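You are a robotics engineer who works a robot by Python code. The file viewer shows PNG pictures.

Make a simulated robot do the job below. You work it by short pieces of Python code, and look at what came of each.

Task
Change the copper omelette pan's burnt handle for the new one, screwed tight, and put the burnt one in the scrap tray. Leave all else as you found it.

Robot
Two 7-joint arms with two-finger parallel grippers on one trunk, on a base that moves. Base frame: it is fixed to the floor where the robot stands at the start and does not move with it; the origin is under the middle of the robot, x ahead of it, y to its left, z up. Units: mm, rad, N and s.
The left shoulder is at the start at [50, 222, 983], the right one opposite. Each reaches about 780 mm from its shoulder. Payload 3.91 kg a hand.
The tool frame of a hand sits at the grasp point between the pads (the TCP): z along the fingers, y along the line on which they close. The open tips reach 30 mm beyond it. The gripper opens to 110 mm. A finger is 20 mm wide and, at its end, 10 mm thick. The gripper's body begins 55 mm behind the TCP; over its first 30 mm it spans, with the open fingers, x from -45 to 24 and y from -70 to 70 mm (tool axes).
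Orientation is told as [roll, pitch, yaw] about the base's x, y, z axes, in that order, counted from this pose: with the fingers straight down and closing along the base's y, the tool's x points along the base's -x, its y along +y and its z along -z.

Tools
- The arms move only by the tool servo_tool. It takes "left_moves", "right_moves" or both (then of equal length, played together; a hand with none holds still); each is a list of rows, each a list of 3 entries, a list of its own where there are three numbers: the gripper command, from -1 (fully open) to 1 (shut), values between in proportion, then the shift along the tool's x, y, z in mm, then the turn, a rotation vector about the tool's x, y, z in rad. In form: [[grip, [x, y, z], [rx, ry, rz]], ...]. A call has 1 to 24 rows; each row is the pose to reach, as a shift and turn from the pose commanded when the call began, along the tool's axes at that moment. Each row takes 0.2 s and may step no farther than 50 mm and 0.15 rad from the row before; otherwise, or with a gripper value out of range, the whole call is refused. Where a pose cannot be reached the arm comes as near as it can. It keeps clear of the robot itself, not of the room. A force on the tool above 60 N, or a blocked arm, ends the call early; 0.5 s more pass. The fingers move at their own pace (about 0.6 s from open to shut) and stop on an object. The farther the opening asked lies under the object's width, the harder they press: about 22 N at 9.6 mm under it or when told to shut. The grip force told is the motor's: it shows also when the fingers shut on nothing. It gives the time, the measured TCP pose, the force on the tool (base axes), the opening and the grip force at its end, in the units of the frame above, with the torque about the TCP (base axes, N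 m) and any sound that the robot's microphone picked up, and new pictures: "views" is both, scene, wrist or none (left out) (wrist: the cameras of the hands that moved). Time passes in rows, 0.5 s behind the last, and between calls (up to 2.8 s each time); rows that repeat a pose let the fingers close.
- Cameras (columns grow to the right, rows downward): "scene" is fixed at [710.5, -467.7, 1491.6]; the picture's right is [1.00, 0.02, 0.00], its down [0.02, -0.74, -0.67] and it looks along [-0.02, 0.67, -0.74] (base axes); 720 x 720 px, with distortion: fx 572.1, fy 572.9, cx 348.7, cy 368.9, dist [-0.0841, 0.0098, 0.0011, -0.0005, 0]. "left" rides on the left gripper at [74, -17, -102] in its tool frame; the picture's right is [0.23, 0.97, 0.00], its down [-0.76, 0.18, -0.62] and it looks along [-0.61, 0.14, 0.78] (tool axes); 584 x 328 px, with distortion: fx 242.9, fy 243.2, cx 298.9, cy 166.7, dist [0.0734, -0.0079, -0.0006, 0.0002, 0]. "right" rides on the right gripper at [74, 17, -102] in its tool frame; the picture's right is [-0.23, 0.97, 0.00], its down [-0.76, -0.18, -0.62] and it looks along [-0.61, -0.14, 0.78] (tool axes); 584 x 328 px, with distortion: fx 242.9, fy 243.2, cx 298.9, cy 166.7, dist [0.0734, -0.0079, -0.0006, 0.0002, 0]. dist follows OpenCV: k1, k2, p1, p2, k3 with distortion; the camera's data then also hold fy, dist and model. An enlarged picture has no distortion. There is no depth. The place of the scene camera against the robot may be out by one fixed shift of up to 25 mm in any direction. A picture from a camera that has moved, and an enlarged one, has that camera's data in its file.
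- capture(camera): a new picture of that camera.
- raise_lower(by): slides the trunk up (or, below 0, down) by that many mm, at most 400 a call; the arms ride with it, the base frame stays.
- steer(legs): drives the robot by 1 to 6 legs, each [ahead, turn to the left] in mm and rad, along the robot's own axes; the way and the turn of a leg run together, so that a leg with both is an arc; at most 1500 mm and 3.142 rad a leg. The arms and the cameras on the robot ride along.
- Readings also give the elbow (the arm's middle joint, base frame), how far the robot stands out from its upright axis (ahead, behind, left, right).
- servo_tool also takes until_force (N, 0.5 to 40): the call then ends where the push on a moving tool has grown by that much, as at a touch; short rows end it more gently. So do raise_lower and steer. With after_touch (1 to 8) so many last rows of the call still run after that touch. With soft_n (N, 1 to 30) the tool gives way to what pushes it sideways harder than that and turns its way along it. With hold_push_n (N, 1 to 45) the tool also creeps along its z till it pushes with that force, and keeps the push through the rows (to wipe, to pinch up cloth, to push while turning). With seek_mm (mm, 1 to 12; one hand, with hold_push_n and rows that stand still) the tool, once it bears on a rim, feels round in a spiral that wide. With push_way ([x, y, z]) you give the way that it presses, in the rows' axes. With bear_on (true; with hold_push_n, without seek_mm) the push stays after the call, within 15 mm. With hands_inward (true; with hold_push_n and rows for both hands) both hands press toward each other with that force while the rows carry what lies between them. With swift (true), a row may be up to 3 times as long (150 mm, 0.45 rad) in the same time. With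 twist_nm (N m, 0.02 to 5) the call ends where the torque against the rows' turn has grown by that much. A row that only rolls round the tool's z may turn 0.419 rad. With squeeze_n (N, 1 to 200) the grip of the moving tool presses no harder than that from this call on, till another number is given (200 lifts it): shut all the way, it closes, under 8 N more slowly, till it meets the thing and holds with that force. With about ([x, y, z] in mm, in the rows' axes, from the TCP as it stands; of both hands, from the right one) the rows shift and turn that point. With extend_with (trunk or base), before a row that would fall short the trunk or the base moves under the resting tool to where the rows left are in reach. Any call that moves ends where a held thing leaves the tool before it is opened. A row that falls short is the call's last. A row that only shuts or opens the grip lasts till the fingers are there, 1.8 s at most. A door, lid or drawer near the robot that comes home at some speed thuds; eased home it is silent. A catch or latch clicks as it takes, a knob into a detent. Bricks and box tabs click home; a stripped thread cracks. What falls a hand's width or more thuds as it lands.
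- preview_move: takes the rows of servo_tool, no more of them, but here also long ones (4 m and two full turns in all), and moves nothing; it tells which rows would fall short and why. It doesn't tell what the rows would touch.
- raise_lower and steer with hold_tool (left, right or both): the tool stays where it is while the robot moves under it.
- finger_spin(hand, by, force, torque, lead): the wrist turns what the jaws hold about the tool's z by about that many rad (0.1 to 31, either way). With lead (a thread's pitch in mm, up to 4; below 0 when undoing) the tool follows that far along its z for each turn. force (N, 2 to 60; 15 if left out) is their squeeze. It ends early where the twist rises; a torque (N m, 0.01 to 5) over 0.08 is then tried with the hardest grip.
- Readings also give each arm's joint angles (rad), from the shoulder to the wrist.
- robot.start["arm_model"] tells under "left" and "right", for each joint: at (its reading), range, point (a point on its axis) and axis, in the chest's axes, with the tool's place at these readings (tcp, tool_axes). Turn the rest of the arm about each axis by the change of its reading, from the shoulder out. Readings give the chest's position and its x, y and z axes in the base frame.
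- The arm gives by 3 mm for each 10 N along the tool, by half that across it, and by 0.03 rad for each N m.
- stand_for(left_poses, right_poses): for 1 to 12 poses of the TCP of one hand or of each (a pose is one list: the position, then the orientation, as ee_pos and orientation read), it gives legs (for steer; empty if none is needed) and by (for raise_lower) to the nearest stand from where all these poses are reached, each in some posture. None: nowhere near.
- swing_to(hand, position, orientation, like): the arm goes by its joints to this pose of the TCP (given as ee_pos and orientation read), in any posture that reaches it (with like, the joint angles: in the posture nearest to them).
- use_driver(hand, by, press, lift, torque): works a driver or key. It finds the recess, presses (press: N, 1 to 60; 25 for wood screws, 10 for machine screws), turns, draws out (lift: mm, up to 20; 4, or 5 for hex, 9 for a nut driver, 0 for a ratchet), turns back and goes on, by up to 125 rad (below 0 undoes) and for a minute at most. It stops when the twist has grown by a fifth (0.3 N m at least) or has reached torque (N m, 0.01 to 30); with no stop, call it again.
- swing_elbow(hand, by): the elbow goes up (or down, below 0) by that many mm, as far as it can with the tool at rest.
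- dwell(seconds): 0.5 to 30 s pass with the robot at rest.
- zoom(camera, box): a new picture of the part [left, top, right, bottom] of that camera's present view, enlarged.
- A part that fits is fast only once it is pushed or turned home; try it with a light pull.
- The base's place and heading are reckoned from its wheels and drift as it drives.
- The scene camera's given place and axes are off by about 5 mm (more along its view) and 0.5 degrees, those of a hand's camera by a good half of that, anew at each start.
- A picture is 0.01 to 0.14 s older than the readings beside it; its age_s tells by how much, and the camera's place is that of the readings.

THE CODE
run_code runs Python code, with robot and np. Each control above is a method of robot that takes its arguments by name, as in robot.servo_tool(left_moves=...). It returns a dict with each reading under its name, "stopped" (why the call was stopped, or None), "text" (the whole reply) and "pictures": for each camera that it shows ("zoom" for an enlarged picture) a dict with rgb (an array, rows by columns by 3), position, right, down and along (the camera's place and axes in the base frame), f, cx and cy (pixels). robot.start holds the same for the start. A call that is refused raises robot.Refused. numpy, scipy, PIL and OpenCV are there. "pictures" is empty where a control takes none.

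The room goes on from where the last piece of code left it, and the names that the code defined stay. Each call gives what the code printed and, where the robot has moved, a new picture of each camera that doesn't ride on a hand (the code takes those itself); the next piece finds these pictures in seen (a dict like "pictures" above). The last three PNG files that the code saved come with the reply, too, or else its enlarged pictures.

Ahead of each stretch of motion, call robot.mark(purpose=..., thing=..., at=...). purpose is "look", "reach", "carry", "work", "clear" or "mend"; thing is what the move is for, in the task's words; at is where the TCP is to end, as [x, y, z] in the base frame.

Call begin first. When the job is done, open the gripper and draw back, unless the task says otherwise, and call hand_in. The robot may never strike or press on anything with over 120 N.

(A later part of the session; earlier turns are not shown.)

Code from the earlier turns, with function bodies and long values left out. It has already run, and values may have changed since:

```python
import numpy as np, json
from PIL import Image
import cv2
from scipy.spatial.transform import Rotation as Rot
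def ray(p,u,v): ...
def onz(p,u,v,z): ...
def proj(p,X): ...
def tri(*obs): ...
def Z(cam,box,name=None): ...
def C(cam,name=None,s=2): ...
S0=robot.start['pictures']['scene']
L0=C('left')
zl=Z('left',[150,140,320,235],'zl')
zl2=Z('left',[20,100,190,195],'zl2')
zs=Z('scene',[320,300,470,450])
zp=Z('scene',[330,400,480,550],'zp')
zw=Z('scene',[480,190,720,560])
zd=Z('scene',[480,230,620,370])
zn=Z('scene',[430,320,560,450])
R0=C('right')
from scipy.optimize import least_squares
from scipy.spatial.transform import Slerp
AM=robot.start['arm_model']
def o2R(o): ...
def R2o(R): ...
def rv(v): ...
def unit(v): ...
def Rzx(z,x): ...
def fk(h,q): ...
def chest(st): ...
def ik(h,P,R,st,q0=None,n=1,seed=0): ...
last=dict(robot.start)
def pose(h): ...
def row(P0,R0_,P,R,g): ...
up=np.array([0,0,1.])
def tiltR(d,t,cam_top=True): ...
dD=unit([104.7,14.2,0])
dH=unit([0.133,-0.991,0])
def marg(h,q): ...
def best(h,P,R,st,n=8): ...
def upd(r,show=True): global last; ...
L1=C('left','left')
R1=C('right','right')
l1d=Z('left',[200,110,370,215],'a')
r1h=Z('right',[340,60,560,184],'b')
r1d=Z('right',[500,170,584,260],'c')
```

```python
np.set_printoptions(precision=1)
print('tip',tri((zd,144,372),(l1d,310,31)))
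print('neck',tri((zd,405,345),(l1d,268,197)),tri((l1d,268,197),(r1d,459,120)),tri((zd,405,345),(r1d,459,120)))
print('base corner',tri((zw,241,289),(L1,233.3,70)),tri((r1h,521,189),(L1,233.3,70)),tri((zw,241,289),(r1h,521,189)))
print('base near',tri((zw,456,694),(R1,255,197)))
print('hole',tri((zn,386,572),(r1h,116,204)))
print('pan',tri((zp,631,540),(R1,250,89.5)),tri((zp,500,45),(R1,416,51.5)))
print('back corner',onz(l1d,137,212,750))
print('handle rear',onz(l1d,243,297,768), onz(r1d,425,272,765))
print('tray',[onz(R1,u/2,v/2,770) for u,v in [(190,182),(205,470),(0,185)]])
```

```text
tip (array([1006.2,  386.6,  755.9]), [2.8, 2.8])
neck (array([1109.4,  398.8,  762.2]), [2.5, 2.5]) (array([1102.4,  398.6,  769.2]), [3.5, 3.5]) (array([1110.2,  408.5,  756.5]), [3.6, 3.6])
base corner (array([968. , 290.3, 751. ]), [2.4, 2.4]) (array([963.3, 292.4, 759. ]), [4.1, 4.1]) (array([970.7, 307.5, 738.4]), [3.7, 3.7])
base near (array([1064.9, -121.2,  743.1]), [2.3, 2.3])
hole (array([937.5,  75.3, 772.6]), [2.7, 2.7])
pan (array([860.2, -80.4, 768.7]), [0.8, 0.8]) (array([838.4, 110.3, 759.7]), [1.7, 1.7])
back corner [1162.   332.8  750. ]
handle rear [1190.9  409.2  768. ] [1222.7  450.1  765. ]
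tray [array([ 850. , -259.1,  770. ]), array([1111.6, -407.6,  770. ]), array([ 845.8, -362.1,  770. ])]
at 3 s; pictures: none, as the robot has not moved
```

```python
from scipy.interpolate import PchipInterpolator, CubicSpline
# screen's top far corner
o,w1=ray(l1d,137,212);_,w2=ray(l1d,88,272);n=np.cross(w1,w2)
os_,ws=ray(zw,352,46);Xc=os_+ws*((o-os_)@n)/(ws@n);print('screen corner',Xc)
def path(P0,R0_,wps,vmax=42,wmax=0.135,n=None):
    """wps: list of (P,R); smooth path, eased at both ends; returns list of (P,R)"""
    Ps=[np.array(P0,float)]+[np.array(w[0],float) for w in wps];Rs=[R0_]+[w[1] for w in wps]
    d=[max(np.linalg.norm(Ps[i+1]-Ps[i])/vmax,Rot.from_matrix(Rs[i].T@Rs[i+1]).magnitude()/wmax,1e-3) for i in range(len(wps))]
    s=np.r_[0,np.cumsum(d)]
    fp=PchipInterpolator(s,np.array(Ps)) if len(wps)>1 else (lambda t:Ps[0]+(Ps[1]-Ps[0])*t/s[-1])
    fr=Slerp(s,Rot.from_matrix(np.array(Rs)))
    N=n or max(1,int(np.ceil(s[-1]))+ (1 if s[-1]>0.5 else 0))
    while True:
        v=np.ones(N)
        if N>=3: v[0]=v[-1]=0.55
        t=np.clip(np.cumsum(v)/v.sum()*s[-1],0,s[-1])
        out=[(np.array(fp(a)),fr(a).as_matrix()) for a in t]
        pr=[(Ps[0],Rs[0])]+out
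        if all(np.linalg.norm(pr[i+1][0]-pr[i][0])<49.5 and Rot.from_matrix(pr[i][1].T@pr[i+1][1]).magnitude()<0.149 for i in range(N)): return out
        N+=1
def mkrows(P0,R0_,pp,g):
    gs=g if hasattr(g,'__len__') else [g]*len(pp)
    return [row(P0,R0_,P,R,gg) for (P,R),gg in zip(pp,gs)]
def gw(w): return float(np.clip(1-2*w/110,-1,1))
def handpts(h,P,R,gap=110):
    s=-1 if h=='left' else 1
    pts=[(x,y,z) for x in(-10,10) for y in(-gap/2-15,gap/2+15,-gap/2,gap/2) for z in(30,0,-30,-55)]
    pts+=[(x,y,z) for x in(-45,-10,24) for y in(-70,-35,0,35,70) for z in(-55,-85,-110)]
    pts+=[(74+x,s*17+y,-102+z) for x in(-22,28) for y in(-25,25) for z in(-30,15)]
    pts+=[(48*np.cos(a),48*np.sin(a),z) for a in np.arange(8)*np.pi/4 for z in(-140,-190,-235)]
    return np.array(pts,float)@R.T+P
A_=np.array([1162,333,750.]);B_=np.array([1255,-78,750.])
scr=np.array([A_+(B_-A_)*a+(Xc-A_)*b for a in np.linspace(0,1,60) for b in np.linspace(0,1,45)])
from scipy.spatial import cKDTree
ktree=cKDTree(scr)
def clear(h,pp,gap=110): return [int(ktree.query(handpts(h,P,R,gap))[0].min()) for P,R in pp]
def st_now():
    c=last['chest position'];a=last['chest axes'][0];return (c[0],c[1],np.arctan2(a[1],a[0]),c[2])
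def track(h,pp,st=None,q=None):
    q=np.array(last[h+'_joint angles']) if q is None else q;st=st or st_now();out=[]
    for P,R in pp:
        e,q,el=ik(h,P,R,st,q0=q)[0];out.append((round(e,1),q.round(2).tolist(),el.round(0).tolist()))
    return out
dD=unit([103.2,12.3,0])
Rg=tiltR(dD,np.radians(42))
Gax=np.array([1107,398.5,763])+dD*28
G=Gax-Rg[:,2]*20
pre=G-Rg[:,2]*75
P0,Rl=pose('left')
mid=(np.array([945,405,945.]),rv(np.cross(dD,up)*0.33)@rv([0,0,np.pi/2])@Rl)
pp=path(P0,Rl,[mid,(pre,Rg)],wmax=0.147)
print(len(pp),G,pre,clear('left',pp+[(G,Rg)],70))
for t in track('left',pp[::3]+[(pre,Rg),(G,Rg)]): print(t)
```

```text
screen corner [1007.7  305.8 1014. ]
23 [1121.5  400.2  777.9] [1071.7  394.3  833.6] [52, 50, 54, 64, 66, 67, 64, 63, 67, 71, 54, 42, 37, 39, 31, 24, 29, 40, 52, 55, 40, 25, 17, 4]
(np.float64(0.0), [1.85, 0.64, -1.34, 1.24, -1.47, 1.99, -2.41], [670.0, 477.0, 1056.0])
(np.float64(0.0), [1.82, 0.72, -1.33, 1.31, -1.49, 1.89, -2.02], [655.0, 496.0, 1047.0])
(np.float64(0.0), [1.79, 0.79, -1.33, 1.37, -1.55, 1.79, -1.61], [644.0, 509.0, 1037.0])
(np.float64(0.0), [1.75, 0.82, -1.34, 1.43, -1.64, 1.69, -1.18], [639.0, 515.0, 1028.0])
(np.float64(0.0), [1.7, 0.83, -1.33, 1.46, -1.71, 1.58, -0.76], [637.0, 518.0, 1015.0])
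(np.float64(0.0), [1.6, 0.84, -1.31, 1.46, -1.79, 1.4, -0.35], [637.0, 520.0, 996.0])
(np.float64(0.0), [1.5, 0.79, -1.3, 1.41, -1.93, 1.23, 0.08], [649.0, 511.0, 974.0])
(np.float64(0.0), [1.4, 0.67, -1.28, 1.28, -2.13, 1.09, 0.54], [671.0, 486.0, 948.0])
(np.float64(0.0), [1.39, 0.65, -1.28, 1.24, -2.17, 1.07, 0.63], [677.0, 480.0, 944.0])
(np.float64(0.0), [1.34, 0.44, -1.28, 0.82, -2.14, 0.88, 0.44], [710.0, 428.0, 926.0])
at 3 s; pictures: none, as the robot has not moved
```

```python
P0,Rl=pose('left')
def tool_ray(p,u,v,P,R):
    o,w=ray(p,u,v);return R.T@(o-P),R.T@w
for u,v in [(45,503),(1062,618),(182,362),(958,476),(0,540),(1110,650),(8,455),(80,385)]:
    o,w=tool_ray(L1,u/2,v/2,P0,Rl);print((u,v),o+w*(24-o[0])/w[0], o+w*(12-o[0])/w[0])
print(o)
for u,v in [(400,190),(402,250),(772,272),(748,318)]:
    o,w=tool_ray(L1,u/2,v/2,P0,Rl);print((u,v),o+w*(30-o[2])/w[2])
s1g=Z('scene',[420,110,560,250],'a')
```

```text
(45, 503) [ 24.  -53.9 -74.9] [ 12.  -63.  -68.5]
(1062, 618) [ 24.   46.8 -74.7] [ 12.   63.1 -68.2]
(182, 362) [ 24.  -54.6 -57.5] [ 12.  -63.8 -46.7]
(958, 476) [ 24.   46.5 -56.4] [ 12.   62.7 -45.4]
(0, 540) [ 24.  -54.3 -78. ] [ 12.  -63.5 -72.5]
(1110, 650) [ 24.   50.1 -77.3] [ 12.   67.1 -71.6]
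(8, 455) [ 24.  -59.6 -70.8] [ 12.  -70.1 -63.4]
(80, 385) [ 24.  -60.4 -62.4] [ 12.  -71.2 -52.9]
[  71.8  -17.8 -100.3]
(400, 190) [  7.3 -58.   30. ]
(402, 250) [-11.5 -57.9  30. ]
(772, 272) [ 6.5 53.  30. ]
(748, 318) [-11.6  53.3  30. ]
at 3 s; pictures: a.png
```

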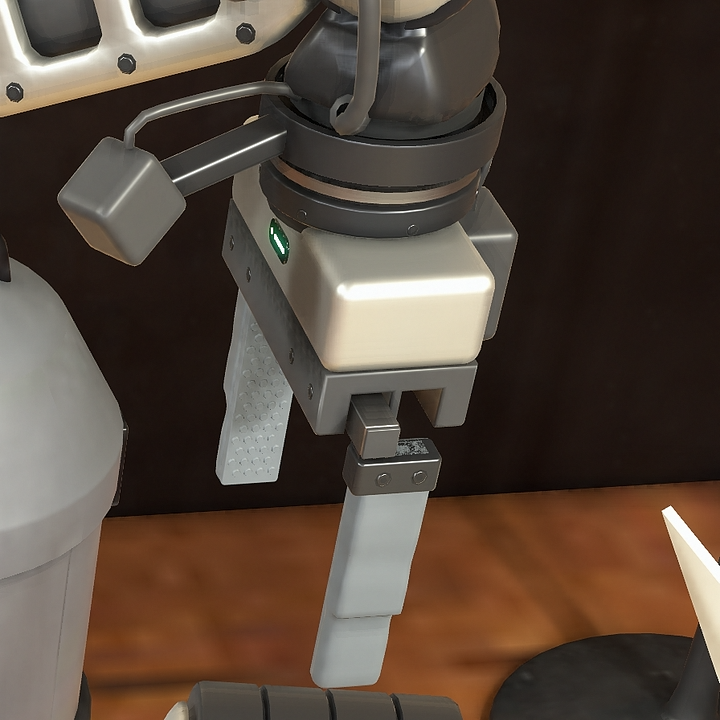

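```python
def go(h,wps,g,show=True,hold=0,**kw):
    pk={k:kw.pop(k) for k in ('vmax','wmax','n') if k in kw}
    P0,R0_=kw.pop('frm',None) or pose(h)
    pp=path(P0,R0_,wps,**pk);pp+= [pp[-1]]*hold
    if isinstance(g,tuple): g=np.linspace(g[0],g[1],len(pp)+1)[1:]
    rows=mkrows(P0,R0_,pp,g)
    r=robot.servo_tool(**{h+'_moves':rows},**kw);upd(r,False)
    cmd[h]=pp[-1]
    if show: brief(r,h)
    return r
cmd={}
def brief(r,*hs):
    print('t',r['t'],'stopped',r['stopped'])
    for h in hs:
        print(h,r[h+'_ee_pos'],r[h+'_orientation'],'F',r[h+'_wrist_force'],'T',r[h+'_torque'],'gap',r[h+'_finger_gap'],'gf',r[h+'_gripper_force'],'q',r[h+'_joint angles'],'el',r[h+'_elbow'])
    ex={k:v for k,v in r.items() if k not in robot.start and k not in('text',)}
    if ex: print(ex)
def handpts(h,P,R,gap=110):
    s=-1 if h=='left' else 1
    pts=[(x,y,z) for x in(-10,10) for y in(-gap/2-15,gap/2+15,-gap/2,gap/2) for z in(30,0,-30,-55)]
    pts+=[(x,y,z) for x in(-24,0,24) for y in(-51,-25,0,25,51) for z in(-55,-85,-110)]
    pts+=[(-45,y,z) for y in(-25,0,25) for z in(-65,-85,-110)]
    pts+=[(76+x,s*17+y,-108+z) for x in(-18,18) for y in(-16,16) for z in(-20,14)]
    pts+=[(44*np.cos(a),44*np.sin(a),z) for a in np.arange(8)*np.pi/4 for z in(-125,-150,-190,-230)]
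    return np.array(pts,float)@R.T+P
Rg=tiltR(dD,np.radians(45))
G=Gax-Rg[:,2]*20;pre=G-Rg[:,2]*60
P0,Rl=pose('left')
mid=(np.array([945,412,940.]),rv(np.cross(dD,up)*0.35)@rv([0,0,np.pi/2])@Rl)
pp=path(P0,Rl,[mid,(pre,Rg)],wmax=0.147)
print(len(pp),clear('left',pp+[(G,Rg)],60))
print(robot.preview_move(left_moves=mkrows(P0,Rl,pp,0))['text'])
assert len(pp)<=24
r=go('left',[mid,(pre,Rg)],(-1,gw(60)),wmax=0.147)
L2=C('left','left'); l2=Z('left',[180,0,420,240],'a')
```

```text
23 [74, 73, 76, 81, 85, 86, 84, 83, 84, 82, 66, 55, 50, 49, 45, 42, 47, 55, 63, 63, 49, 37, 31, 23]
every row is in reach
t 8.2 stopped None
left [1079.6, 393.2, 819.4] [-0.002, 0.787, -3.029] F [-0.7, -0.5, 1.3] T [-0.01, -0.02, 0.0] gap 60.3 gf 0.0 q [1.604, 0.653, -1.71, 1.234, -2.032, 0.834, 0.78] el [676.2, 482.6, 979.7]
{"left joints allow a turn about the tool's z of": [3.84, -2.793]}
at 8 s; pictures: scene, left.png, a.png
```

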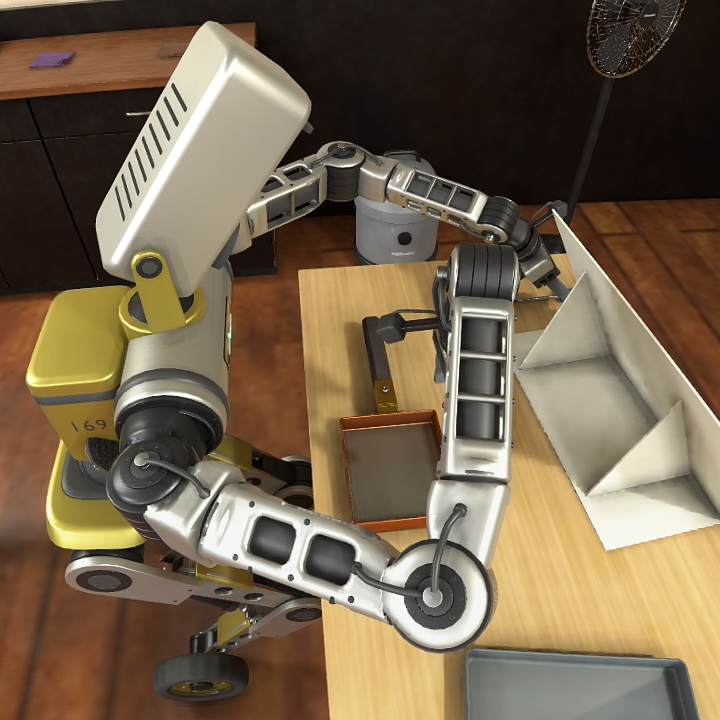

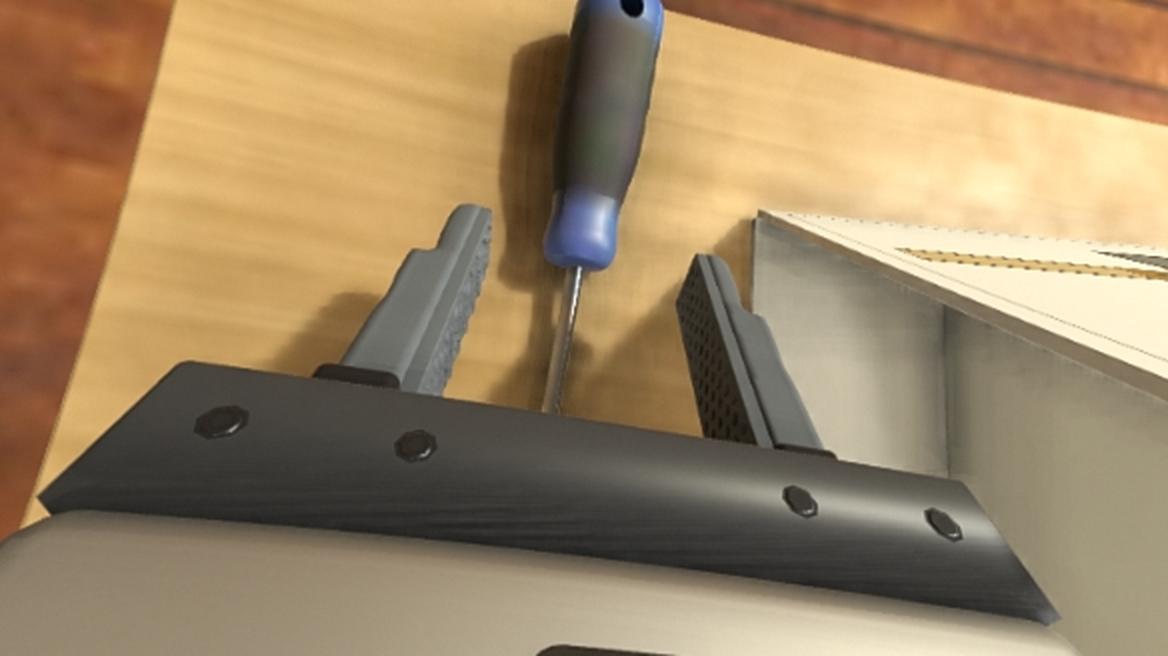

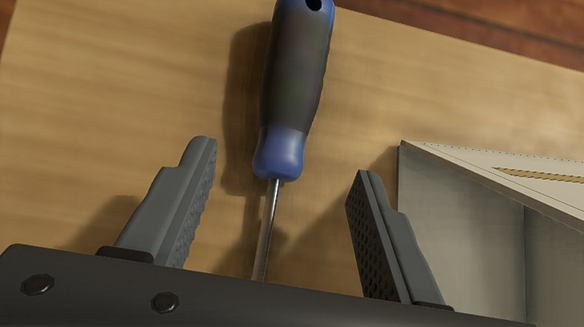

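```python
l2a=Z('left',[215,85,325,147],'a'); l2b=Z('left',[320,95,430,157],'b'); s2=Z('scene',[500,230,590,320],'c')
print(L2['position'],l2a['position'],pose('left')[1].T@(L2['position']-pose('left')[0]))
```

```text
[1058.5  408.5  943.1] [1058.5  408.5  943.1] [  74.   -17.8 -100.9]
at 8 s; pictures: a.png, b.png, c.png
```

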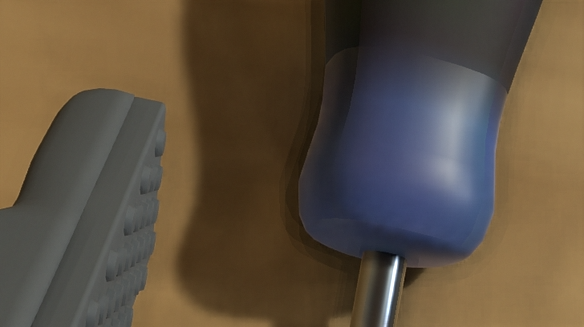

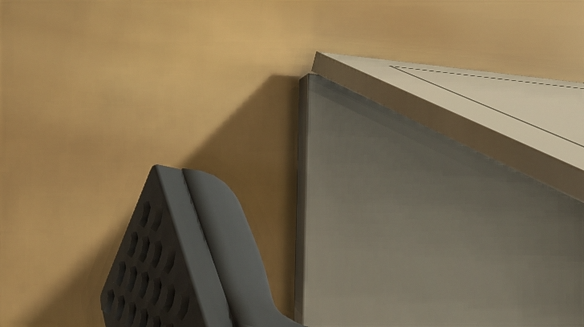

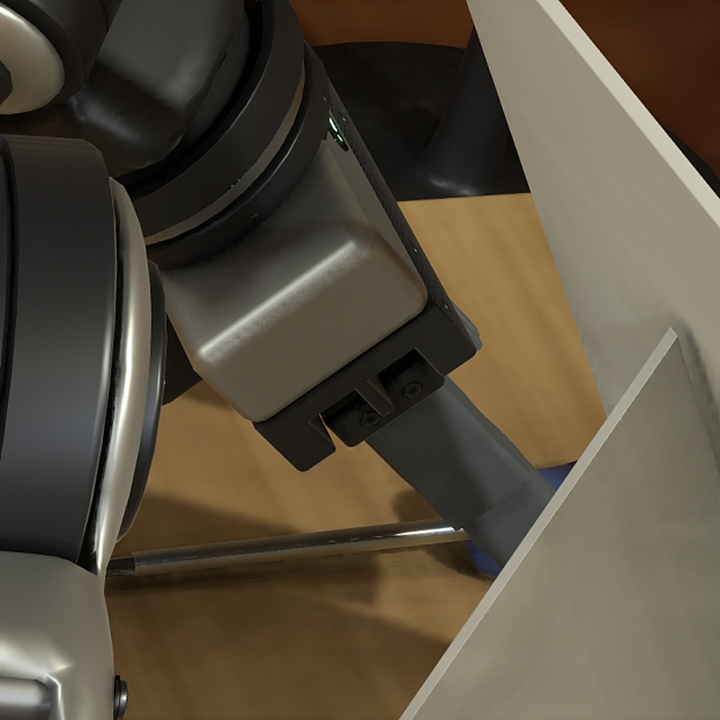

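```python
def camM(p): return np.stack([p['right'],p['down'],p['along']],1)
def orth(M): u,_,v=np.linalg.svd(M);return u@v
MOUNT={'left':(np.array([73.7,-17.3,-101.8]),orth(o2R(robot.start['left_orientation']).T@camM(L0))),
       'right':(np.array([73.7,17.3,-101.8]),orth(o2R(robot.start['right_orientation']).T@camM(R0)))}
print(np.round(MOUNT['left'][1],3).tolist(),np.round(MOUNT['right'][1],3).tolist())
def nrm(p,u,v):
    o,w=ray(p,u,v);c=np.linalg.solve(camM(p),w);return c[:2]/c[2]
OBS=[];FOBS=[];CAL={}
def ob(name,cam,p,u,v,sig=1.0,stand=1): OBS.append((name,cam,np.array(p['position'],float),orth(camM(p)),nrm(p,u,v),sig,stand))
def fob(cam,p,u,v,sx,y,sig=0.4): FOBS.append((cam,nrm(p,u,v),sx,y,sig))
REF=1
def solve(extra=None,verbose=True):
    names=sorted({o[0] for o in OBS});stands=sorted({o[6] for o in OBS if o[1]!='scene'}-{REF})
    X0=[]
    for nme in names:
        A=np.eye(3)*1e-6;b=np.array([900,100,770.])*1e-6
        for o in OBS:
            if o[0]==nme:
                w=unit(o[3]@np.r_[o[4],1]);M=np.eye(3)-np.outer(w,w);A+=M;b=b+M@o[2]
        X0.append(np.linalg.solve(A,b))
    nc=20+3*len(stands)
    def unpack(x):
        d={c:(x[6*i:6*i+3],x[6*i+3:6*i+6]/1000) for i,c in enumerate(['scene','left','right'])}
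        s={k:x[20+3*i:23+3*i] for i,k in enumerate(stands)}
        return d,s,dict(zip(names,x[nc:].reshape(-1,3)))
    def f(x):
        d,s,X=unpack(x);res=[];Rd={c:rv(d[c][1]) for c in d}
        for nme,c,pos,M,n,sig,stn in OBS:
            pos=pos+M@d[c][0];M=M@Rd[c]
            if c!='scene' and stn!=REF:
                Rs=rv([0,0,s[stn][2]/1000]);c0=np.array([430,56,0.]);pos=Rs@(pos-c0)+c0+np.r_[s[stn][:2],0];M=Rs@M
            q=M.T@(X[nme]-pos);res+=list((q[:2]-n*q[2])/sig)
        for c,n,sx,y,sig in FOBS:
            pos,M=MOUNT[c];pos=pos+M@d[c][0];M=M@Rd[c]
            q=M.T@(np.array([sx*(9.5+x[18]),y,30+x[19]])-pos);res+=list((q[:2]-n*q[2])/sig)
        res+=list(x[0:3]/14)+list(x[3:6]/7)+list(x[6:9]/2.2)+list(x[9:12]/4)+list(x[12:15]/2.2)+list(x[15:18]/4)+[x[18]/1,x[19]/1]
        res+=list(x[20:nc]/6)
        if extra: res+=extra(X)
        return np.array(res)
    s=least_squares(f,np.r_[np.zeros(nc),np.ravel(X0)],loss='soft_l1',f_scale=2)
    d,st_,X=unpack(s.x);CAL.update(d);CAL['stands']=st_
    if verbose:
        for c in d: print(c,d[c][0],d[c][1]*1000)
        print('finger',s.x[18:20],st_)
        rr=s.fun[:2*len(OBS)].reshape(-1,2)
        for nme in names: print(nme,X[nme],[(o[1][0],round(float(np.linalg.norm(rr[i])*o[5]),1)) for i,o in enumerate(OBS) if o[0]==nme])
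        print('fres',s.fun[2*len(OBS):2*len(OBS)+2*len(FOBS)])
    return X
def cal(p,cam):
    q=dict(p);M=orth(camM(p));q['position']=np.array(p['position'])+M@CAL[cam][0];M=M@rv(CAL[cam][1]);q['right'],q['down'],q['along']=M.T;return q
ob('tip','scene',zd,144,372);ob('tip','left',l1d,310,31)
ob('neck','scene',zd,405,345);ob('neck','left',l1d,268,197);ob('neck','right',r1d,459,120,2);ob('neck','left',l2a,384,257)
ob('bc','scene',zw,241,289);ob('bc','left',L1,233.3,69.8);ob('bc','right',r1h,521,189)
ob('bn','scene',zw,456,694,1.5);ob('bn','right',R1,254.8,196.8,1.5)
ob('bb','left',l1d,137,212);ob('bb','left',l2b,308,74)
ob('hole','scene',zn,386,572);ob('hole','right',r1h,116,204)
ob('pan_se','scene',zp,630,541,2);ob('pan_se','right',R1,250,89.3,2)
ob('pan_ne','scene',zp,499,46,2);ob('pan_ne','right',R1,415.5,51,2)
ob('screw','scene',zs,312,424);ob('screw','left',zl,150,183,1.5,0)
ob('sock_o','scene',zs,258,383);ob('sock_o','left',zl,201,162,1,0)
ob('sock_i','scene',zs,281,502);ob('sock_i','left',zl,84,155,1,0)
ob('pan_sw','scene',zp,105,592,2);ob('pan_sw','left',zl2,42,130,2,0)
ob('tcorner','scene',S0,299,270,2);ob('tcorner','left',L0,444,131,2,0)
fob('left',l2a,164,102,1,-30.15);fob('left',l2b,154,165,1,30.15);fob('left',l2b,102,299,-1,30.15)
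for u,v,sx,y in [(400,190,1,-55),(402,250,-1,-55),(772,272,1,55),(748,318,-1,55)]: fob('left',L1,u/2-.25,v/2-.25,sx,y,0.8)
for u,v,sx,y in [(420,264,1,-55),(446,311,-1,-55),(791,182,1,55),(790,240,-1,55)]: fob('right',R1,u/2-.25,v/2-.25,sx,y,0.8)
def extra(X): return [(X['bc'][2]-X['bn'][2])/1,(X['bc'][2]-X['bb'][2])/1,(X['pan_se'][2]-X['pan_ne'][2])/1,(X['pan_se'][2]-X['pan_sw'][2])/1,(X['sock_o'][2]-X['sock_i'][2])/1,(X['bc'][2]-X['tcorner'][2]-3)/1.5]
X=solve(extra)
```

```text
[[0.225, -0.762, -0.608], [0.974, 0.174, 0.143], [-0.003, -0.624, 0.781]] [[-0.227, -0.763, -0.605], [0.974, -0.178, -0.141], [-0.0, -0.621, 0.784]]
scene [ 5.5 -5.7  9. ] [ 2.5 -2.   1.5]
left [ 2.4 -0.4  2.6] [ 3.1 -2.   0.4]
right [-1.1  1.7  1.4] [-4.2 -1.   3.5]
finger [-0.1 -0.4] {0: array([ 6. ,  0.7, -3.9])}
bb [1151.4  333.9  757.6] [('l', 0.5), ('l', 0.5)]
bc [965.9 293.3 757.4] [('s', 0.1), ('l', 0.7), ('r', 0.8)]
bn [1057.8 -118.4  757.3] [('s', 0.2), ('r', 0.3)]
hole [932.6  70.1 790.4] [('s', 0.2), ('r', 0.2)]
neck [1105.6  399.2  768. ] [('s', 0.3), ('l', 0.5), ('r', 0.5), ('l', 0.3)]
pan_ne [835.6  98.9 785.4] [('s', 0.7), ('r', 0.5)]
pan_se [858.3 -78.4 785.4] [('s', 0.7), ('r', 0.8)]
pan_sw [710.9 -97.7 785.4] [('s', 1.4), ('l', 1.5)]
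screw [756.6 122.6 806.8] [('s', 0.5), ('l', 1.2)]
sock_i [746.6  92.3 803.7] [('s', 0.4), ('l', 0.3)]
sock_o [739.5 144.3 803.3] [('s', 0.5), ('l', 0.3)]
tcorner [587.1 486.  754.1] [('s', 0.9), ('l', 0.6)]
tip [1003.4  387.1  763.2] [('s', 0.5), ('l', 0.5)]
fres [ 0.5  1.1 -0.   0.1 -0.3 -0.3  0.   0.2  0.   0.3  0.7 -1.1  0.1 -0.2  0.2 -0.5  0.2  0.  -0.2 -0.4 -0.2  0.5]
at 8 s; pictures: none, as the robot has not moved
```

```python
l2c=Z('left',[230,0,390,140],'a')
l2cc=cal(l2c,'left');L2c=cal(L2,'left')
neck=X['neck'];tip=X['tip'];ax=unit(neck-tip);print(ax*100,np.linalg.norm(neck-tip))
def sil(p,u,v,A,d):
    o,w=ray(p,u,v);n=unit(np.cross(w,d));rad=(o-A)@n
    s=np.linalg.lstsq(np.stack([d,-w],1),o-A,rcond=None)[0][0];return round(s,1),round(rad,1)
l2ac=cal(l2a,'left')
for u,v in [(299,200),(493,215),(315,130),(496,150),(326,65),(507,92)]: print((u,v),sil(l2ac,u,v,neck,ax))
for u,v in [(556,150),(640,150),(562,100),(650,100),(570,40),(660,40),(578,2),(662,2),(632,5)]: print((u,v),sil(L2c,u/2-.25,v/2-.25,neck,ax))
print(onz(L2c,400,23,754),onz(L2c,580,61,754))
```

```text
[99.2 11.7  4.6] 102.98514224243524
(299, 200) (np.float64(5.5), np.float64(-12.4))
(493, 215) (np.float64(8.2), np.float64(14.1))
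(315, 130) (np.float64(15.5), np.float64(-11.9))
(496, 150) (np.float64(17.3), np.float64(13.0))
(326, 65) (np.float64(24.7), np.float64(-12.0))
(507, 92) (np.float64(25.7), np.float64(13.3))
(556, 150) (np.float64(41.2), np.float64(-13.9))
(640, 150) (np.float64(47.2), np.float64(16.5))
(562, 100) (np.float64(59.7), np.float64(-14.7))
(650, 100) (np.float64(66.1), np.float64(17.1))
(570, 40) (np.float64(81.8), np.float64(-15.4))
(660, 40) (np.float64(88.7), np.float64(17.2))
(578, 2) (np.float64(96.1), np.float64(-14.8))
(662, 2) (np.float64(102.9), np.float64(15.6))
(632, 5) (np.float64(100.4), np.float64(4.9))
[1232.6  331.7  754. ] [1256.2  158.2  754. ]
at 8 s; pictures: a.png
```

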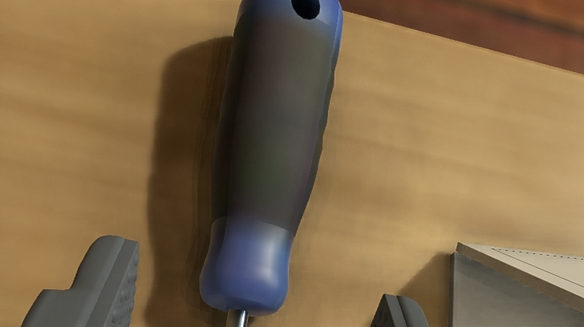

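```python
dD=unit([ax[0],ax[1]-0.003,0]);Rg=tiltR(dD,np.radians(45))
Gax=neck+ax*20+np.array([0,-0.8,0]);G=Gax-Rg[:,2]*23.3
print(G)
robot.mark(purpose='reach',thing='screwdriver',at=G.tolist())
P0,Rl=pose('left')
pp=path(P0,Rl,[(G,Rg)],vmax=18)
rows=mkrows(P0,Rl,pp+[pp[-1]]*2,[gw(52)]*(len(pp)+1)+[1])
r=upd(robot.servo_tool(left_moves=rows),False);brief(r,'left')
L3=C('left','left')
GRASP_D=(G.copy(),Rg.copy())
```

```text
[1109.1  398.8  785.4]
t 10.0 stopped None
left [1107.6, 401.1, 788.3] [0.001, 0.79, -3.026] F [-2.7, -0.1, 4.5] T [0.03, -0.05, 0.01] gap 26.7 gf 22.1 q [1.527, 0.545, -1.698, 1.004, -1.984, 0.738, 0.67] el [698.8, 453.5, 962.5]
{'left_mean force': [-2.7, 0.15, 4.09], 'right_mean force': [0.01, 0.09, 0.04], "left joints allow a turn about the tool's z of": [3.665, -2.443]}
at 10 s; pictures: scene, left.png
```

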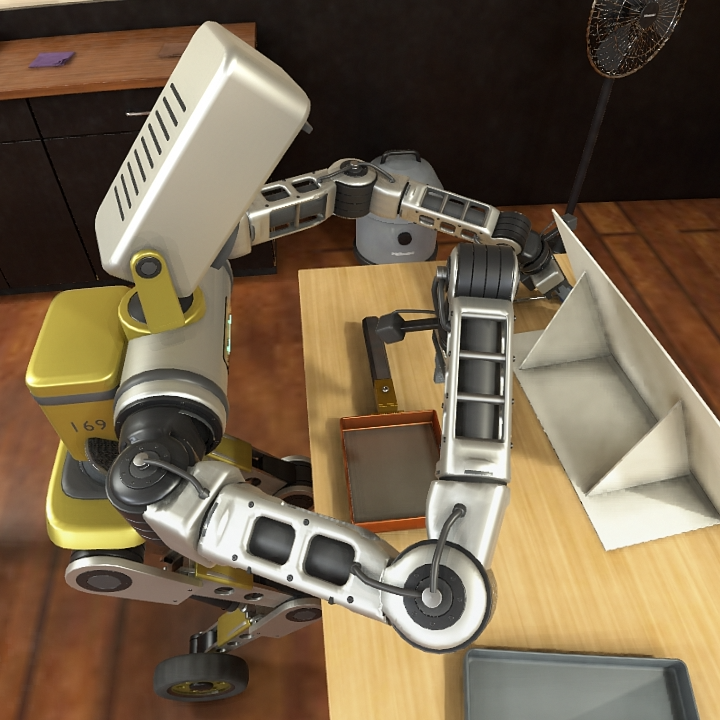

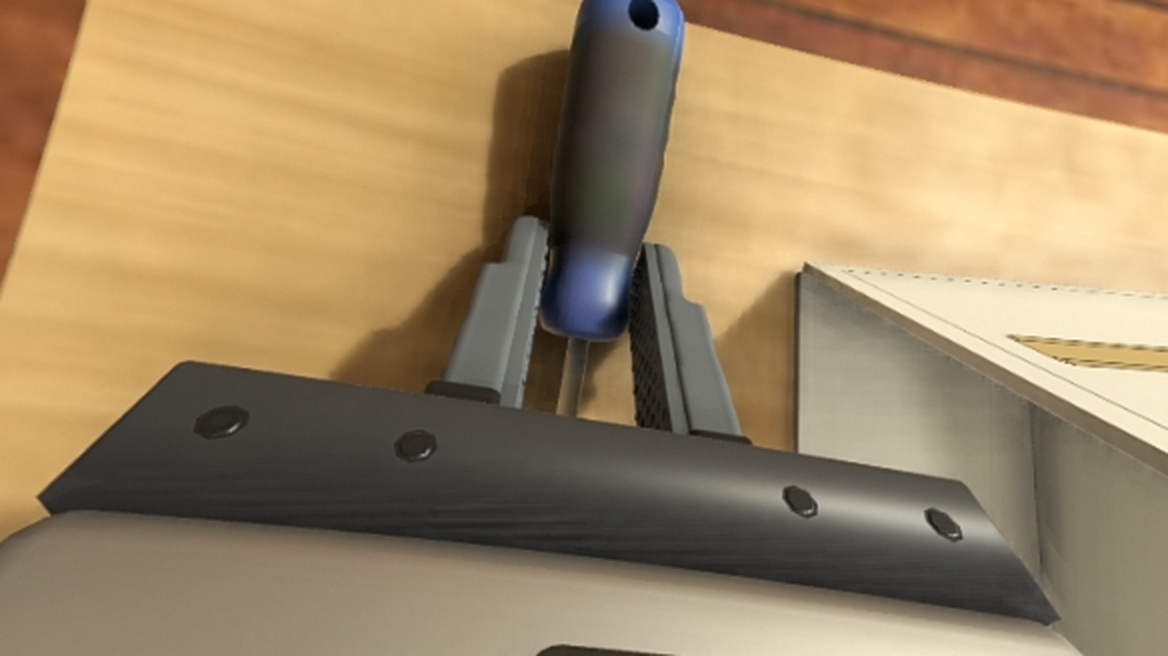

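```python
np.set_printoptions(precision=2)
def compose(PR,rw): return PR[0]+PR[1]@np.array(rw[1]),PR[1]@rv(rw[2])
cmd['left']=compose(cmd['left'],rows[-1]);print(cmd['left'][0],last['chest position'],last['trunk travel left (down, up)'])
cmd['right']=pose('right')
def campose(p,h):
    pos,M=MOUNT[h];R=orth(camM(p))@M.T;return np.array(p['position'])-R@pos,R
print(campose(L3,'left')[0],campose(L2,'left')[0],campose(L1,'left')[0])
PL,RL=campose(L3,'left')
aL=RL.T@ax; nL=RL.T@(neck-PL);print(aL,nL)
st=st_now();fw=np.array([np.cos(st[2]),np.sin(st[2]),0]);lf=np.cross(up,fw)
screw=X['screw'];dH=unit(X['sock_i']-X['sock_o']);dH=unit([dH[0],dH[1],0]);print('dH',dH*100)
for zt in (1100,1150,1200):
    s_=st[:3]+(zt,)
    print('trunk',zt)
    b=ik('right',screw+[0,0,190],o2R([0,0,.14]),s_,q0=np.array(last['right_joint angles']))[0];print('  R screw',b)
    for t in (25,35,45):
        b=ik('left',screw-dH*75+[0,0,-5],tiltR(dH,np.radians(t)),s_,q0=np.array([0.5,1.,-0.9,2.2,-2,1.,-0.3]))[0];print('  L hold',t,b)
```

```text
[1108.02  400.85  785.5 ] [436.3, 56.0, 976.4] [-219.0, 264.0]
[1109.58  401.36  787.08] [1080.52  393.88  819.02] [911.17 361.53 989.84]
[0.74 0.   0.68] [-16.55   1.72  10.43]
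dH [ 13.43 -99.09   0.  ]
trunk 1100
  R screw (np.float64(0.0003020413344444172), array([ 1.6 ,  0.18, -1.31,  1.88, -1.46,  1.82, -1.43]), array([ 814.45, -150.8 , 1114.5 ]))
  L hold 25 (np.float64(0.0003212183988736634), array([ 0.68,  0.83, -1.04,  2.17, -1.95,  1.33, -0.44]), array([567.18, 508.54, 940.26]))
  L hold 35 (np.float64(0.00034254409318090604), array([ 0.58,  0.9 , -0.97,  2.16, -1.84,  1.14, -0.59]), array([540.65, 520.72, 941.49]))
  L hold 45 (np.float64(0.0006833431791859982), array([ 0.47,  0.95, -0.89,  2.12, -1.68,  0.99, -0.78]), array([516.83, 526.5 , 939.22]))
trunk 1150
  R screw (np.float64(0.000352271597149125), array([ 1.5 ,  0.2 , -1.38,  1.91, -1.58,  1.76, -1.43]), array([ 814.29, -154.77, 1131.46]))
  L hold 25 (np.float64(0.0002733881150299346), array([ 0.6 ,  0.81, -1.09,  2.08, -2.04,  1.23, -0.52]), array([555.88, 502.42, 974.93]))
  L hold 35 (np.float64(0.0004201375401439059), array([ 0.51,  0.87, -1.02,  2.05, -1.9 ,  1.05, -0.68]), array([532.69, 513.1 , 976.82]))
  L hold 45 (np.float64(0.0008597834341406962), array([ 0.4 ,  0.9 , -0.94,  2.  , -1.71,  0.92, -0.9 ]), array([511.04, 516.48, 973.03]))
trunk 1200
  R screw (np.float64(0.00041876532570917315), array([ 1.39,  0.21, -1.45,  1.92, -1.71,  1.71, -1.45]), array([ 810.61, -158.53, 1149.74]))
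  L hold 25 (np.float64(0.00029436179844487937), array([ 0.53,  0.77, -1.14,  1.96, -2.1 ,  1.12, -0.59]), array([ 548.33,  493.22, 1010.09]))
  L hold 35 (np.float64(0.000569128333138492), array([ 0.45,  0.83, -1.07,  1.92, -1.94,  0.96, -0.78]), array([ 528.06,  502.24, 1011.41]))
  L hold 45 (np.float64(0.0010963525576971787), array([ 0.34,  0.84, -0.96,  1.86, -1.71,  0.86, -1.04]), array([ 507.19,  502.42, 1004.81]))
at 10 s; pictures: none, as the robot has not moved
```

```python
e=np.radians(35);aH=-lf*np.cos(e)+up*np.sin(e)
Hc=np.array([772,192,1000.])   # driver's axis at the left pads
# left tool: y axis horizontal, axis aL -> aH
t=np.pi/2+e-np.arctan2(aL[0],aL[2])
RHL=tiltR(-lf,t);print(np.degrees(t),RHL@aL,aH)
gL=nL+aL*20;PHL=Hc-RHL@gL
robot.mark(purpose='carry',thing='screwdriver',at=PHL.tolist())
r=upd(robot.raise_lower(by=120),False);brief(r,'left','right');print(r['chest position'])
L4=C('left','left')
RHR=Rzx(-aH,-fw);PHR=Hc+aH*(72-20);preR=PHR+aH*85
PL0,RL0=pose('left');PR0,RR0=pose('right')
pl=path(PL0,RL0,[(np.array([960,385,955.]),Slerp([0,1],Rot.from_matrix([RL0,RHL]))(0.25).as_matrix()),(PHL,RHL)])
pr=path(PR0,RR0,[(preR,RHR)],n=len(pl))
print(len(pl),clear('left',pl,30))
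for a in track('left',pl[::3]+pl[-1:]): print(a)
for a in track('right',pr[::4]+pr[-1:]+[(PHR,RHR)]): print(a)
print(robot.preview_move(left_moves=mkrows(PL0,RL0,pl,1),right_moves=mkrows(PR0,RR0,pr,0))['text'])
```

```text
77.66144312069132 [ 0.11 -0.81  0.57] [ 0.11 -0.81  0.57]
t 12.0 stopped None
left [1108.9, 402.1, 904.5] [-0.001, 0.787, -3.024] F [0.9, -0.9, -1.7] T [0.01, 0.03, 0.03] gap 26.6 gf 21.6 q [1.531, 0.545, -1.707, 1.002, -1.974, 0.737, 0.667] el [699.0, 455.6, 1081.5]
right [833.8, -18.7, 1075.4] [-0.001, 0.0, 0.138] F [-0.7, 0.6, -0.8] T [0.0, -0.02, 0.0] gap 110.1 gf 0.1 q [1.705, 0.597, -1.147, 1.845, -1.306, 2.014, -1.808] el [786.6, -273.6, 1135.5]
[436.3, 57.0, 1095.2]
14 [36, 42, 51, 63, 79, 96, 107, 114, 128, 148, 170, 188, 193, 196]
(np.float64(0.0), [1.55, 0.66, -1.71, 1.19, -2.01, 0.73, 0.7], [677.0, 483.0, 1086.0])
(np.float64(0.0), [1.59, 1.11, -1.68, 1.78, -1.91, 0.61, 0.52], [568.0, 560.0, 1096.0])
(np.float64(0.0), [1.47, 1.36, -1.54, 2.0, -1.29, 0.49, -0.25], [496.0, 579.0, 1087.0])
(np.float64(0.0), [1.32, 1.45, -1.42, 2.11, -0.67, 0.57, -0.98], [469.0, 582.0, 1084.0])
(np.float64(0.0), [1.21, 1.32, -1.34, 2.15, -0.44, 0.7, -1.34], [503.0, 577.0, 1067.0])
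(np.float64(0.0), [1.2, 1.27, -1.33, 2.14, -0.43, 0.72, -1.38], [516.0, 574.0, 1062.0])
(np.float64(0.0), [1.7, 0.61, -1.14, 1.85, -1.3, 1.98, -1.81], [787.0, -276.0, 1136.0])
(np.float64(0.0), [1.6, 0.67, -1.03, 1.93, -1.26, 1.76, -1.78], [782.0, -291.0, 1112.0])
(np.float64(0.0), [1.45, 0.72, -0.93, 2.03, -1.25, 1.5, -1.78], [774.0, -306.0, 1080.0])
(np.float64(0.0), [1.28, 0.75, -0.85, 2.12, -1.28, 1.22, -1.8], [764.0, -314.0, 1042.0])
(np.float64(0.0), [1.25, 0.75, -0.85, 2.13, -1.28, 1.18, -1.8], [762.0, -315.0, 1036.0])
(np.float64(0.0), [1.21, 0.56, -1.01, 2.11, -1.55, 1.08, -1.7], [782.0, -263.0, 1013.0])
every row is in reach
at 12 s; pictures: scene, left.png
```

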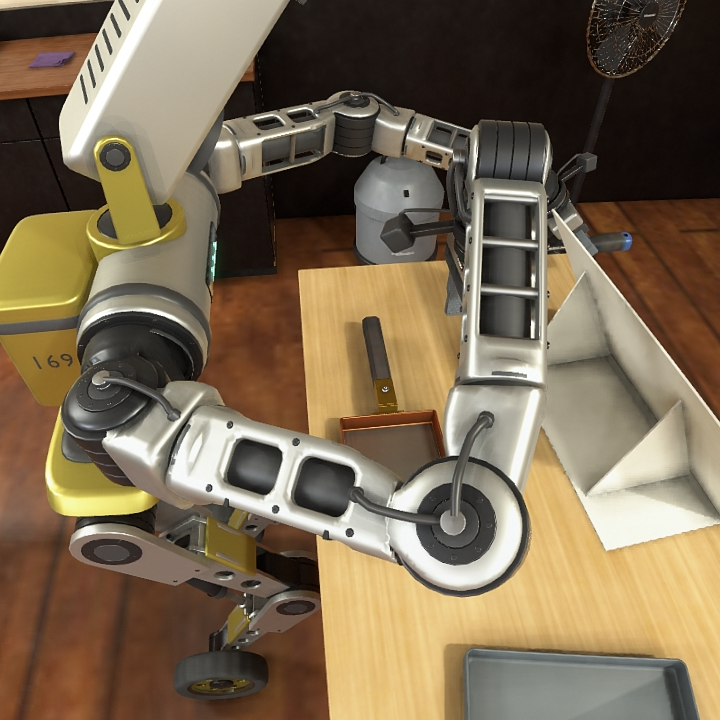

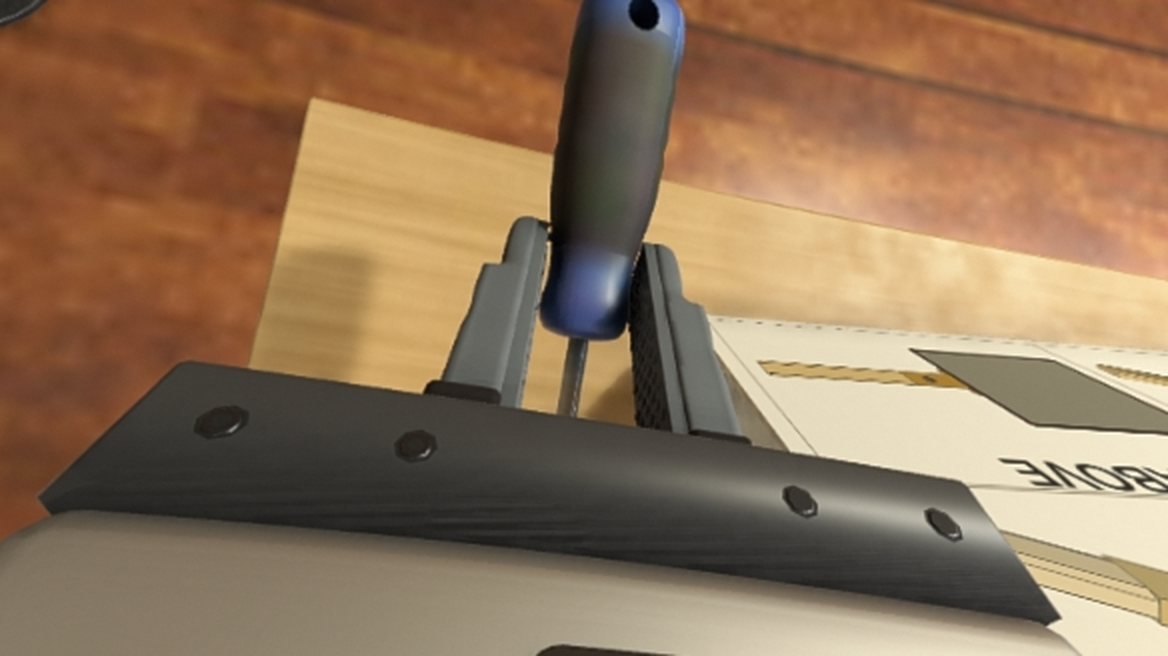

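```python
l4=Z('left',[370,150,584,328],'a')
def sheet(p,cam,s=2.5):
    pc=cal(p,cam);A=np.array([1153,334,760.]);B=np.array([1247,-78,760.]);Cc=np.array([1008,306,1016.])
    eu=unit(A-B);ev=unit(A-Cc);W=int(430*s);H=int(300*s)
    uu,vv=np.meshgrid(np.arange(W)/s,np.arange(H)/s)
    P=(Cc+(B-A))[None,None]+uu[...,None]*eu+vv[...,None]*ev
    m=proj(pc,P.reshape(-1,3)).reshape(H,W,2).astype(np.float32)
    m[((P-pc['position'])@pc['along'])<=10]=-1
    return cv2.remap(p['rgb'],m[...,0],m[...,1],cv2.INTER_CUBIC)
Image.fromarray(sheet(L4,'left')).save('b.png')
A=np.array([1153,334,760.]);B=np.array([1247,-78,760.]);Cc=np.array([1008,306,1016.])
grid=np.array([A+(B-A)*a+(Cc-A)*b for a in np.linspace(.05,.95,8) for b in np.linspace(.05,.95,6)])
nrm_=unit(np.cross(B-A,Cc-A));nrm_*=np.sign(nrm_[0]);print(nrm_)
sh=np.array(last['chest position'])+fw*50+lf*222
res=[]
for az in np.radians([-15,-5,5,15]):
  for el in np.radians([5,10,15,20,25]):
    W=sh+570*np.array([np.cos(az)*np.cos(el),np.sin(az)*np.cos(el),np.sin(el)])
    for yaw in np.radians([0,-20,-40,-60,-80,-100]):
      for t in np.radians([15,25,35,45,55]):
        R=tiltR([np.cos(yaw),np.sin(yaw),0],t);P=W+R[:,2]*190
        cp=P+R@MOUNT['left'][0];M=R@MOUNT['left'][1]
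        q=(grid-cp)@M;u=q[:,0]/q[:,2]*243+299;v=q[:,1]/q[:,2]*243+167
        vis=(q[:,2]>0)&(u>0)&(u<584)&(v>0)&(v<170+u*0.13)&~((u>235)&(u<365)&(v<230))
        d=np.linalg.norm(grid-cp,axis=1);cs=((cp-grid)@nrm_)/d
        drv=P+(nL[None]+np.linspace(-103,108,8)[:,None]*aL)@R.T
        cl=min(ktree.query(handpts('left',P,R,30))[0].min(),ktree.query(drv)[0].min()-16)
        if cl>30: res.append((vis.mean(),float(np.mean(vis*cs/d*300)),np.degrees([az,el,yaw,t]),P.round(0),round(cl)))
res.sort(key=lambda a:-a[0]-a[1]*.5)
for a in res[:10]: print(a)
```

```text
[0.84 0.19 0.5 ]
(np.float64(0.8541666666666666), 0.20777514394984897, array([15., 25.,  0., 25.]), array([1034.,  417., 1164.]), 147)
(np.float64(0.8333333333333334), 0.19928692259159084, array([15., 25.,  0., 35.]), array([1063.,  417., 1180.]), 171)
(np.float64(0.8125), 0.23004753081913334, array([15., 20.,  0., 25.]), array([1053.,  422., 1118.]), 123)
(np.float64(0.7916666666666666), 0.211113141460462, array([15., 20.,  0., 35.]), array([1081.,  422., 1135.]), 144)
(np.float64(0.7708333333333334), 0.19291933160080466, array([15., 25.,  0., 15.]), array([1003.,  417., 1153.]), 134)
(np.float64(0.75), 0.21718530835508984, array([ 15.,  20., -20.,  35.]), array([1075.,  385., 1135.]), 121)
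(np.float64(0.7291666666666666), 0.24806179768446512, array([ 15.,  15., -20.,  35.]), array([1089.,  389., 1087.]), 104)
(np.float64(0.7916666666666666), 0.10751691076898208, array([  15.,   25., -100.,   45.]), array([ 931.,  285., 1202.]), 167)
(np.float64(0.7291666666666666), 0.2208292097152429, array([ 15.,  15., -20.,  45.]), array([1113.,  380., 1108.]), 111)
(np.float64(0.7291666666666666), 0.196057033037403, array([ 5., 25.,  0., 15.]), array([1019.,  329., 1153.]), 96)
at 12 s; pictures: a.png, b.png
```

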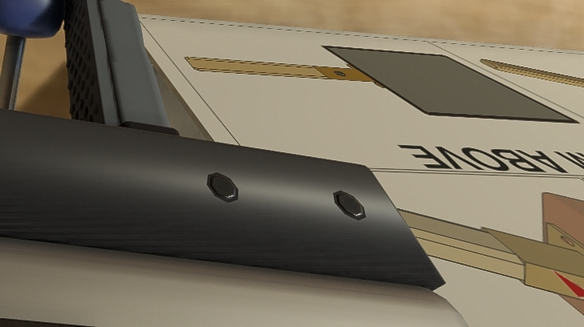

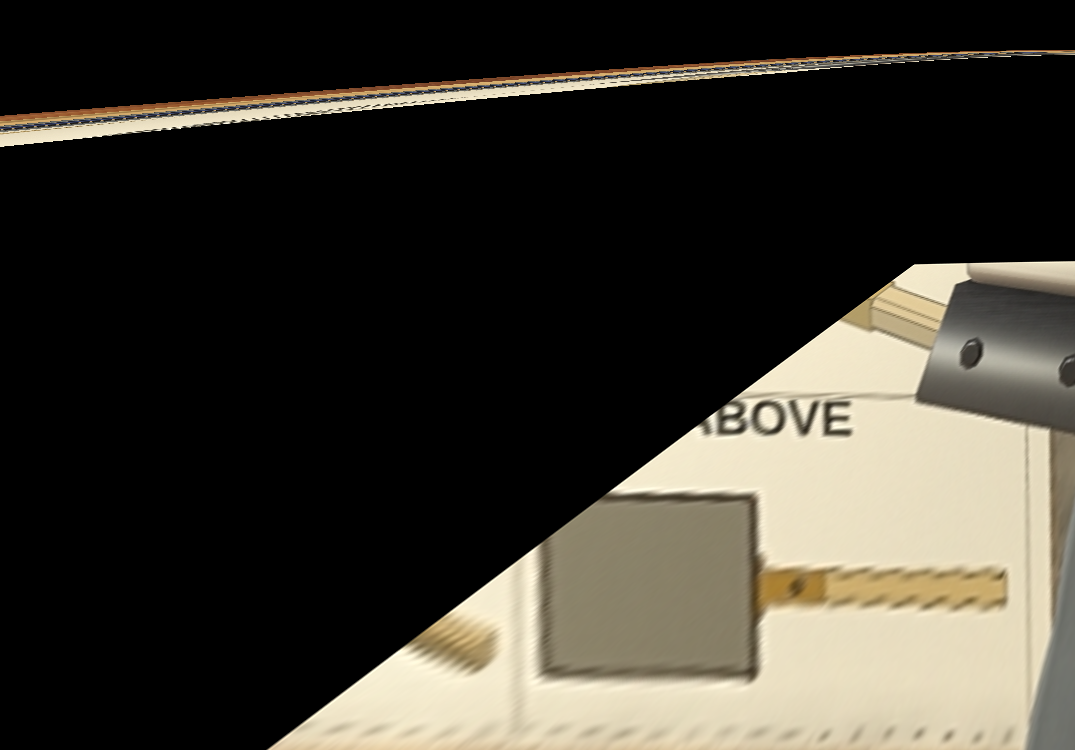

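```python
cmd['left']=(cmd['left'][0]+[0,0,120],cmd['left'][1]);cmd['right']=(np.array([832.8,-18.5,1075.2]),cmd['right'][1])
V=np.array([1070,380,1125.]);RV=tiltR([np.cos(-.42),np.sin(-.42),0],np.radians(33))
pl=path(*cmd['left'],[(np.array([1092,402,1030.]),Slerp([0,1],Rot.from_matrix([cmd['left'][1],RV]))(0.4).as_matrix()),(V,RV)])
print(clear('left',pl,30),[int(ktree.query(P+(nL[None]+np.linspace(-103,108,12)[:,None]*aL)@R.T)[0].min()) for P,R in pl])
print(robot.preview_move(left_moves=mkrows(*cmd['left'],pl,1))['text'])
robot.mark(purpose='look',thing='instruction sheet for the handle',at=V.tolist())
r=upd(robot.servo_tool(left_moves=mkrows(*cmd['left'],pl,1)),False);cmd['left']=pl[-1];brief(r,'left')
L5=C('left','left')
Image.fromarray(sheet(L5,'left')).save('b.png')
```

```text
[33, 45, 58, 76, 100, 102, 107] [80, 86, 94, 104, 114, 125, 131]
every row is in reach
t 13.8 stopped None
left [1069.0, 378.8, 1124.7] [0.003, 0.575, 2.721] F [0.4, -0.5, -1.5] T [-0.01, -0.02, -0.04] gap 26.6 gf 21.7 q [1.874, 0.398, -1.443, 0.585, -1.419, 1.4, -0.346] el [708.6, 417.5, 1181.8]
{"left joints allow a turn about the tool's z of": [2.618, -3.316]}
at 14 s; pictures: scene, left.png, b.png
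```

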